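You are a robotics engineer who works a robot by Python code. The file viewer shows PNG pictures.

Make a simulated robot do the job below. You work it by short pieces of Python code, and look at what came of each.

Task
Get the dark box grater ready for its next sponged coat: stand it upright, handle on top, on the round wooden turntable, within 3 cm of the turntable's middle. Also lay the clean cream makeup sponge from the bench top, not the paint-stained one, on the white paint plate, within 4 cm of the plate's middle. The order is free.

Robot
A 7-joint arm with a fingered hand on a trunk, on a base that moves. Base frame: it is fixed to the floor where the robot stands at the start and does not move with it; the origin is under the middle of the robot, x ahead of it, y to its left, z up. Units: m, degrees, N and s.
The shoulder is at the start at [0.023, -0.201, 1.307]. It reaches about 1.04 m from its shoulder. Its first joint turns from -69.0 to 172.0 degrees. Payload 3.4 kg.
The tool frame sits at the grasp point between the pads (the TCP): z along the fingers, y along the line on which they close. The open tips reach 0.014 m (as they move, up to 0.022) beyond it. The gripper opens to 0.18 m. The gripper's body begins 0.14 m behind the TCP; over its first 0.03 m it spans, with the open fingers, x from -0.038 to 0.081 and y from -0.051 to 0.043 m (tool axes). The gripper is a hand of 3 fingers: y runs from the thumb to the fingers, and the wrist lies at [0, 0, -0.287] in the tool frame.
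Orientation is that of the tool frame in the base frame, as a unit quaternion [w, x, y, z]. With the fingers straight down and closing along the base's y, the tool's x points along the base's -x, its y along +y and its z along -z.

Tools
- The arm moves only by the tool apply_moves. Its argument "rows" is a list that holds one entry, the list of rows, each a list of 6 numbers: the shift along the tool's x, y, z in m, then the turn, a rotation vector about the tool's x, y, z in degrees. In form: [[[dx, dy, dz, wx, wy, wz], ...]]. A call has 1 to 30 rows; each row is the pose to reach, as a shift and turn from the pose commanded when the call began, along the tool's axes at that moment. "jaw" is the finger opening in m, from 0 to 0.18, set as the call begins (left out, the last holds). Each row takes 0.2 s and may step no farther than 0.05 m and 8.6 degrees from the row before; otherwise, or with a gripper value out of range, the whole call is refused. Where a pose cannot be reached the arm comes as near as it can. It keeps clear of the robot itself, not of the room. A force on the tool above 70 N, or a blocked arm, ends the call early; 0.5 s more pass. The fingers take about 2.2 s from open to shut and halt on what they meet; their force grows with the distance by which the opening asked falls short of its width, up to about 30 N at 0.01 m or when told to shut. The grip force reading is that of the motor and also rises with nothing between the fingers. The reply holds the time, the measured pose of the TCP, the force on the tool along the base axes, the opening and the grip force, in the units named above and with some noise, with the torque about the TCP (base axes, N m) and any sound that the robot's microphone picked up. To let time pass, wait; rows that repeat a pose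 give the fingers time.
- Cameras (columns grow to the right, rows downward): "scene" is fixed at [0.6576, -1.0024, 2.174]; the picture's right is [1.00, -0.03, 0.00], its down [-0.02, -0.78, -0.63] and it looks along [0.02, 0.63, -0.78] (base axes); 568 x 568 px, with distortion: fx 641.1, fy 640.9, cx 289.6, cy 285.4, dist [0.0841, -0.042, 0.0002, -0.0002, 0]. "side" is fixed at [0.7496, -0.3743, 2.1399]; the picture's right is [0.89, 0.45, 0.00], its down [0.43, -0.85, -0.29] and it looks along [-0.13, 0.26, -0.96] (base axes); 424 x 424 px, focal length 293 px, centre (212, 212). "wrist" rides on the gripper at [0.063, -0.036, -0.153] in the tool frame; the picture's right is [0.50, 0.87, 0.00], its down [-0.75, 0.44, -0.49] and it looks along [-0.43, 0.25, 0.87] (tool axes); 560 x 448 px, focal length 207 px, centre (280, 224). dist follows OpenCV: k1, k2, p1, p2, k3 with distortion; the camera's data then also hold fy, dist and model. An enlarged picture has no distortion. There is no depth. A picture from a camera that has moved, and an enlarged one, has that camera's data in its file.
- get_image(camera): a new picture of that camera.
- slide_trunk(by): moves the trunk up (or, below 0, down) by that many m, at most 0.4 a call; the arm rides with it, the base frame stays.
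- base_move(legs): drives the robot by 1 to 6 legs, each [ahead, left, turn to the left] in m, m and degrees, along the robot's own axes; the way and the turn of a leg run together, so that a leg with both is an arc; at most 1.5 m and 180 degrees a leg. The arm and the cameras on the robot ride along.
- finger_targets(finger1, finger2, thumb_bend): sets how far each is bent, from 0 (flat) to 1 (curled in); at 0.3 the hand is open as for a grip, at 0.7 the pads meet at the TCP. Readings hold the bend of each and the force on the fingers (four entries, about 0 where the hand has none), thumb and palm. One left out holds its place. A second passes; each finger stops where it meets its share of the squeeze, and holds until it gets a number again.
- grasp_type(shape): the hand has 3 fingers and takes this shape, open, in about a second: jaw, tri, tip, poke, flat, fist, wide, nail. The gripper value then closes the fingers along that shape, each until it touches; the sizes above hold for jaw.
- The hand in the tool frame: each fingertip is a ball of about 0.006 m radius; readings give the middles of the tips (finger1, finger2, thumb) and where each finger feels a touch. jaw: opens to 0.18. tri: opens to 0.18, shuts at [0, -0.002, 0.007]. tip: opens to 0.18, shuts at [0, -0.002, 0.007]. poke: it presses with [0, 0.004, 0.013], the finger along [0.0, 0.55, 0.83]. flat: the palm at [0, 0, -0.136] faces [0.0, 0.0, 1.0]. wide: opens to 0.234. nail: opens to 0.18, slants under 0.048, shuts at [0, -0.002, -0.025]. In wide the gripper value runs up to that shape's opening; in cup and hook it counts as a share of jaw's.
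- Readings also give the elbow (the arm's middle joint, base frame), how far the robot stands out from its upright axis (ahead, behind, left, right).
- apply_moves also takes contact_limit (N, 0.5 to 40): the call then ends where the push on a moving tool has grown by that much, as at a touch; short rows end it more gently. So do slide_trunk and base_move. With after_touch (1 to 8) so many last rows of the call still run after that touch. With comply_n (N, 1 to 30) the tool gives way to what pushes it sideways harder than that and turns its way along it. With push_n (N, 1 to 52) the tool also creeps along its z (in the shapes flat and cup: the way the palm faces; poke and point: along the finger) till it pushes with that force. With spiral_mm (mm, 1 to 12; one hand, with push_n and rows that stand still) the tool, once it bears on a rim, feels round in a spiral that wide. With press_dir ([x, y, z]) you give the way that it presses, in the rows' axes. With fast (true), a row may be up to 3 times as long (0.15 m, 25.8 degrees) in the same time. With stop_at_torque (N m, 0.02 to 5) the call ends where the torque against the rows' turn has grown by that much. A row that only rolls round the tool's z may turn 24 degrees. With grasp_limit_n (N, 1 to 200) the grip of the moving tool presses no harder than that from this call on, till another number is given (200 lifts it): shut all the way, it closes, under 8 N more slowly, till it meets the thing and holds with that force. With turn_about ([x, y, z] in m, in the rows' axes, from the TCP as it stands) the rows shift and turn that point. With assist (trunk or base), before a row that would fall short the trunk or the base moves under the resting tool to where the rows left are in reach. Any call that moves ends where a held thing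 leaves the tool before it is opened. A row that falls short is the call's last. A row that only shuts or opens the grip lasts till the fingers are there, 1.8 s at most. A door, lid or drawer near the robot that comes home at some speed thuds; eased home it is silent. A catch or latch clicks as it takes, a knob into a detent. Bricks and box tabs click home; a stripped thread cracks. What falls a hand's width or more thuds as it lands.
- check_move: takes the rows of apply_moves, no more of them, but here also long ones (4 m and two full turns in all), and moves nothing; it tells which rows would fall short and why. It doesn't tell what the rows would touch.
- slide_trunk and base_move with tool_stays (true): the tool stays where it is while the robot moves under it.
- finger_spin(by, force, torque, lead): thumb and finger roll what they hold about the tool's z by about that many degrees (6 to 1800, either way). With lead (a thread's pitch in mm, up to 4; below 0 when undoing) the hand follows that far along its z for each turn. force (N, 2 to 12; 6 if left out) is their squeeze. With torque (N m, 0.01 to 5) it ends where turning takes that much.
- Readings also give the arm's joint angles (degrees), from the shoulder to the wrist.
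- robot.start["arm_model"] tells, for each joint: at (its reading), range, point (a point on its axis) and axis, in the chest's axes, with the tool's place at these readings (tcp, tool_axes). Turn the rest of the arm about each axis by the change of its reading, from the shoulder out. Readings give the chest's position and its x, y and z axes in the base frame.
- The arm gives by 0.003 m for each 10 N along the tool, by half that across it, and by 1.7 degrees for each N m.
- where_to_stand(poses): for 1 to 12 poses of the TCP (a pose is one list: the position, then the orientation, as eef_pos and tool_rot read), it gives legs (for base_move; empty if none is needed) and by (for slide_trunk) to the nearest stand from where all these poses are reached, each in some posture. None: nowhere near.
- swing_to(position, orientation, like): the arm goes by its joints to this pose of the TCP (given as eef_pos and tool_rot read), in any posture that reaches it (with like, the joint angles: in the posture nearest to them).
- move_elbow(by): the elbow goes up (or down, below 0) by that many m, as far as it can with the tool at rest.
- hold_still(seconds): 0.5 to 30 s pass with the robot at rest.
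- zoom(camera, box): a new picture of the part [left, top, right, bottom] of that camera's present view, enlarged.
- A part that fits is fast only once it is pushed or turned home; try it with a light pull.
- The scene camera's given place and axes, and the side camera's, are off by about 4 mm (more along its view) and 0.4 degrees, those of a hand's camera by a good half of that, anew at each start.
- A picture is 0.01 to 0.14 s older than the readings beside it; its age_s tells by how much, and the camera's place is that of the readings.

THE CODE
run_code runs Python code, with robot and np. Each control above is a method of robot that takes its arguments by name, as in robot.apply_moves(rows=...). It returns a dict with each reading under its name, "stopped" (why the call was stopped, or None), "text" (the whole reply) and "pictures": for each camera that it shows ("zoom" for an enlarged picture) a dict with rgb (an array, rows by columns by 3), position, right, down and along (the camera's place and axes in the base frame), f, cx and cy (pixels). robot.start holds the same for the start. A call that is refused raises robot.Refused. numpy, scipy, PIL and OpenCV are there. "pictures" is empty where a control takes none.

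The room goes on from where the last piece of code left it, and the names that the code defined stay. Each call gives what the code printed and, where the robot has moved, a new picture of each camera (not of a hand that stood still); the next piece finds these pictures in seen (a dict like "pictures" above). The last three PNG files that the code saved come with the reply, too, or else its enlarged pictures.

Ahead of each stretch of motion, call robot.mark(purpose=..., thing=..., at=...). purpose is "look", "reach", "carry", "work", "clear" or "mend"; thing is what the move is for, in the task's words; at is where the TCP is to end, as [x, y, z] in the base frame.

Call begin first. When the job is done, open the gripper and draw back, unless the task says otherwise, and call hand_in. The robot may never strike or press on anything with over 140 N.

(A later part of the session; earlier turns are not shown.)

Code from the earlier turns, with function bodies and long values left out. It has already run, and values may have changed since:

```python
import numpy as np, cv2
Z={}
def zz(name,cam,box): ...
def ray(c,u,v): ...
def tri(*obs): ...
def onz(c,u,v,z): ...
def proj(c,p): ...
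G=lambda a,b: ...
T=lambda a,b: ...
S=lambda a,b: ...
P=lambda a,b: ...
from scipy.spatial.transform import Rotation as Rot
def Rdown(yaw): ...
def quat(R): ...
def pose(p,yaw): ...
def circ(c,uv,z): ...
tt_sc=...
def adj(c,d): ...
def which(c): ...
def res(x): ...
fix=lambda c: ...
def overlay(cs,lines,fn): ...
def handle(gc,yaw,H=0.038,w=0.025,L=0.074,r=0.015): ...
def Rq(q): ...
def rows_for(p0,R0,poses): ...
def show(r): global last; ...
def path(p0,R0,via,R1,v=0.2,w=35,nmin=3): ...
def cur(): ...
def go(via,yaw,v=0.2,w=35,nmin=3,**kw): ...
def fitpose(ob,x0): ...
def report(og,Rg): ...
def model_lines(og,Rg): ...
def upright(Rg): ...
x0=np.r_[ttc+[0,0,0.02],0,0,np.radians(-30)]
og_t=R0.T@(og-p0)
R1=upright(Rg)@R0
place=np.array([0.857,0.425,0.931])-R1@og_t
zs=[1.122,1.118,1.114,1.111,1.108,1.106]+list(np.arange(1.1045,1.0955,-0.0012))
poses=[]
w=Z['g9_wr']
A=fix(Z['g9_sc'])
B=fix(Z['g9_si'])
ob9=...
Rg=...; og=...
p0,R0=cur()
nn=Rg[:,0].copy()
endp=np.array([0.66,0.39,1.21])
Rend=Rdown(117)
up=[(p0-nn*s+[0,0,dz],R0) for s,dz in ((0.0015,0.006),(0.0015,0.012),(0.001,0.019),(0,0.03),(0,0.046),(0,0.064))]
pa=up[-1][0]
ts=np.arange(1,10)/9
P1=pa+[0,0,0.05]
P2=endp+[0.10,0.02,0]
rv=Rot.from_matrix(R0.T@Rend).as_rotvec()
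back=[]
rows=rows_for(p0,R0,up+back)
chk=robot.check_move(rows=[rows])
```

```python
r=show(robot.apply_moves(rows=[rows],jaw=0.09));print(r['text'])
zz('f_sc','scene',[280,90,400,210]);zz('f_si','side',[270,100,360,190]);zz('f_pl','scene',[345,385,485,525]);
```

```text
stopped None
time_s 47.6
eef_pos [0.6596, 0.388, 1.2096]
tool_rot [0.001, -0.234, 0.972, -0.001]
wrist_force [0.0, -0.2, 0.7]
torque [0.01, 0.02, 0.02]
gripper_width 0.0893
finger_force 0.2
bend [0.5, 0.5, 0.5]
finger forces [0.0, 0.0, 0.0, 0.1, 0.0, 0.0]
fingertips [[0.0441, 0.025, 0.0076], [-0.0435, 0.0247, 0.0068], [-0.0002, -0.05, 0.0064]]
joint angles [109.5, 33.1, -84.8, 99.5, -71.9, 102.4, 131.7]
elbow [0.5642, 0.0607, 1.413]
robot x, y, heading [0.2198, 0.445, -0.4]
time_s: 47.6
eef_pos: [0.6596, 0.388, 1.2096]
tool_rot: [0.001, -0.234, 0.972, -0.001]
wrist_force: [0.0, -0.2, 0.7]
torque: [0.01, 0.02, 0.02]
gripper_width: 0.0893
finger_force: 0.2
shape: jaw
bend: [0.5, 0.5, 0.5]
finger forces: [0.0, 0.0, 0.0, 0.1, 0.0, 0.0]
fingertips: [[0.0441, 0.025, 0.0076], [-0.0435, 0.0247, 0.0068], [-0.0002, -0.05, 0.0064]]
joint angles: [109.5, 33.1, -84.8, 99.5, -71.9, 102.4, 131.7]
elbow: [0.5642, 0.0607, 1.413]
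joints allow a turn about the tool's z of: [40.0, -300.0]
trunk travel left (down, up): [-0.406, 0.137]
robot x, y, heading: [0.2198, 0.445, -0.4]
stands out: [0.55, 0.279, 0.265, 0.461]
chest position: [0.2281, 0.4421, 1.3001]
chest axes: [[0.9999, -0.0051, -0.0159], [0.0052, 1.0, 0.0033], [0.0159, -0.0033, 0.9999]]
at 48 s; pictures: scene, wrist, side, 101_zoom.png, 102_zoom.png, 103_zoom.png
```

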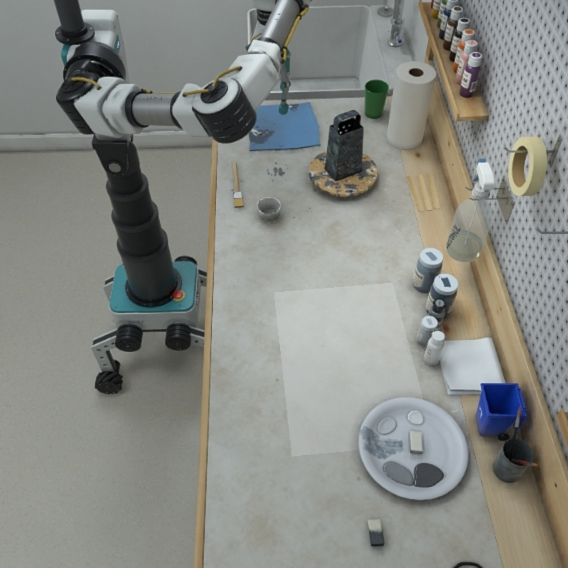

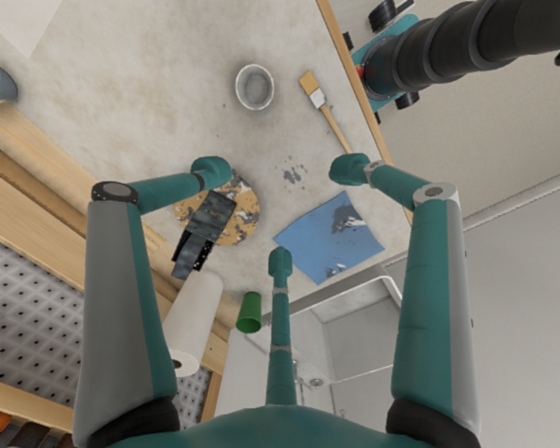

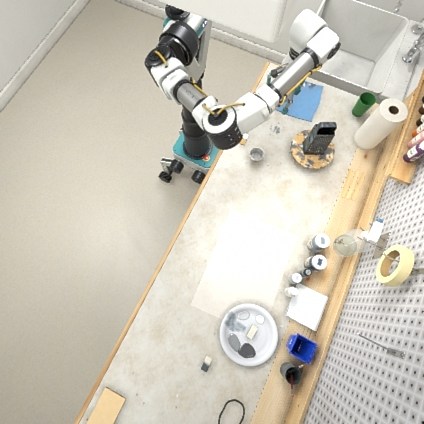

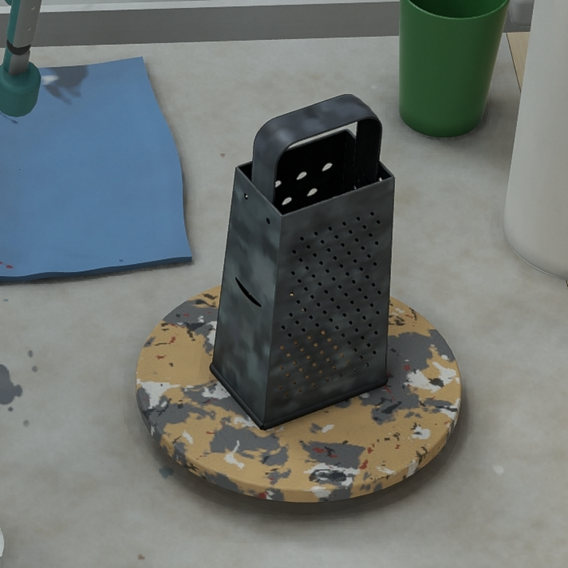

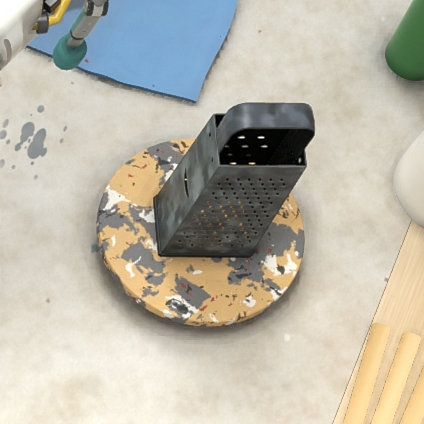

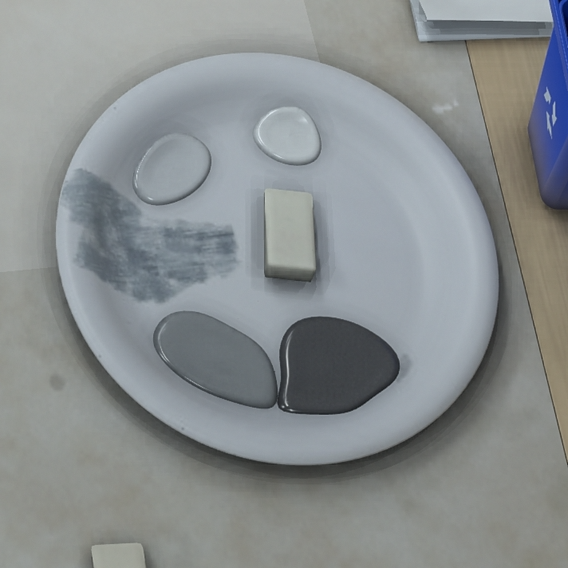

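```python
A=fix(Z['f_sc']);B=fix(Z['f_si'])
obf=[(A,'tnl',235,166),(A,'tnr',282,215),(A,'tfr',395,176),(A,'bnl',209,367),(A,'bnr',263,429),(A,'bfr',388,379),(B,'tnr',218,166),(B,'tfr',306,167),(B,'bnr',157,257),(B,'bfr',252,257)]
og,Rg,rms=fitpose(obf,x0);print(og,'tilt',np.degrees(np.arccos(Rg[2,2])),rms)
tc=circ(fix(Z['tt_sc']),tt_sc,og[2])[0];print('turntable',tc,'offset',np.linalg.norm(og[:2]-tc[:2]))
s=onz(fix(Z['f_pl']),290,230,0.912);print('sponge',s,np.linalg.norm(s[:2]-[0.931,-0.424]))
```

```text
[0.855  0.423  0.9354] tilt 0.15407629778301984 0.35019904994650847
turntable [0.8554 0.4204 0.0993] offset 0.002610904800794855
sponge [ 0.9396 -0.4135  0.912 ] 0.013519844932463906
at 48 s; pictures: none, as the robot has not moved
```

Request:
hand_in()

```text
Handed in.
```

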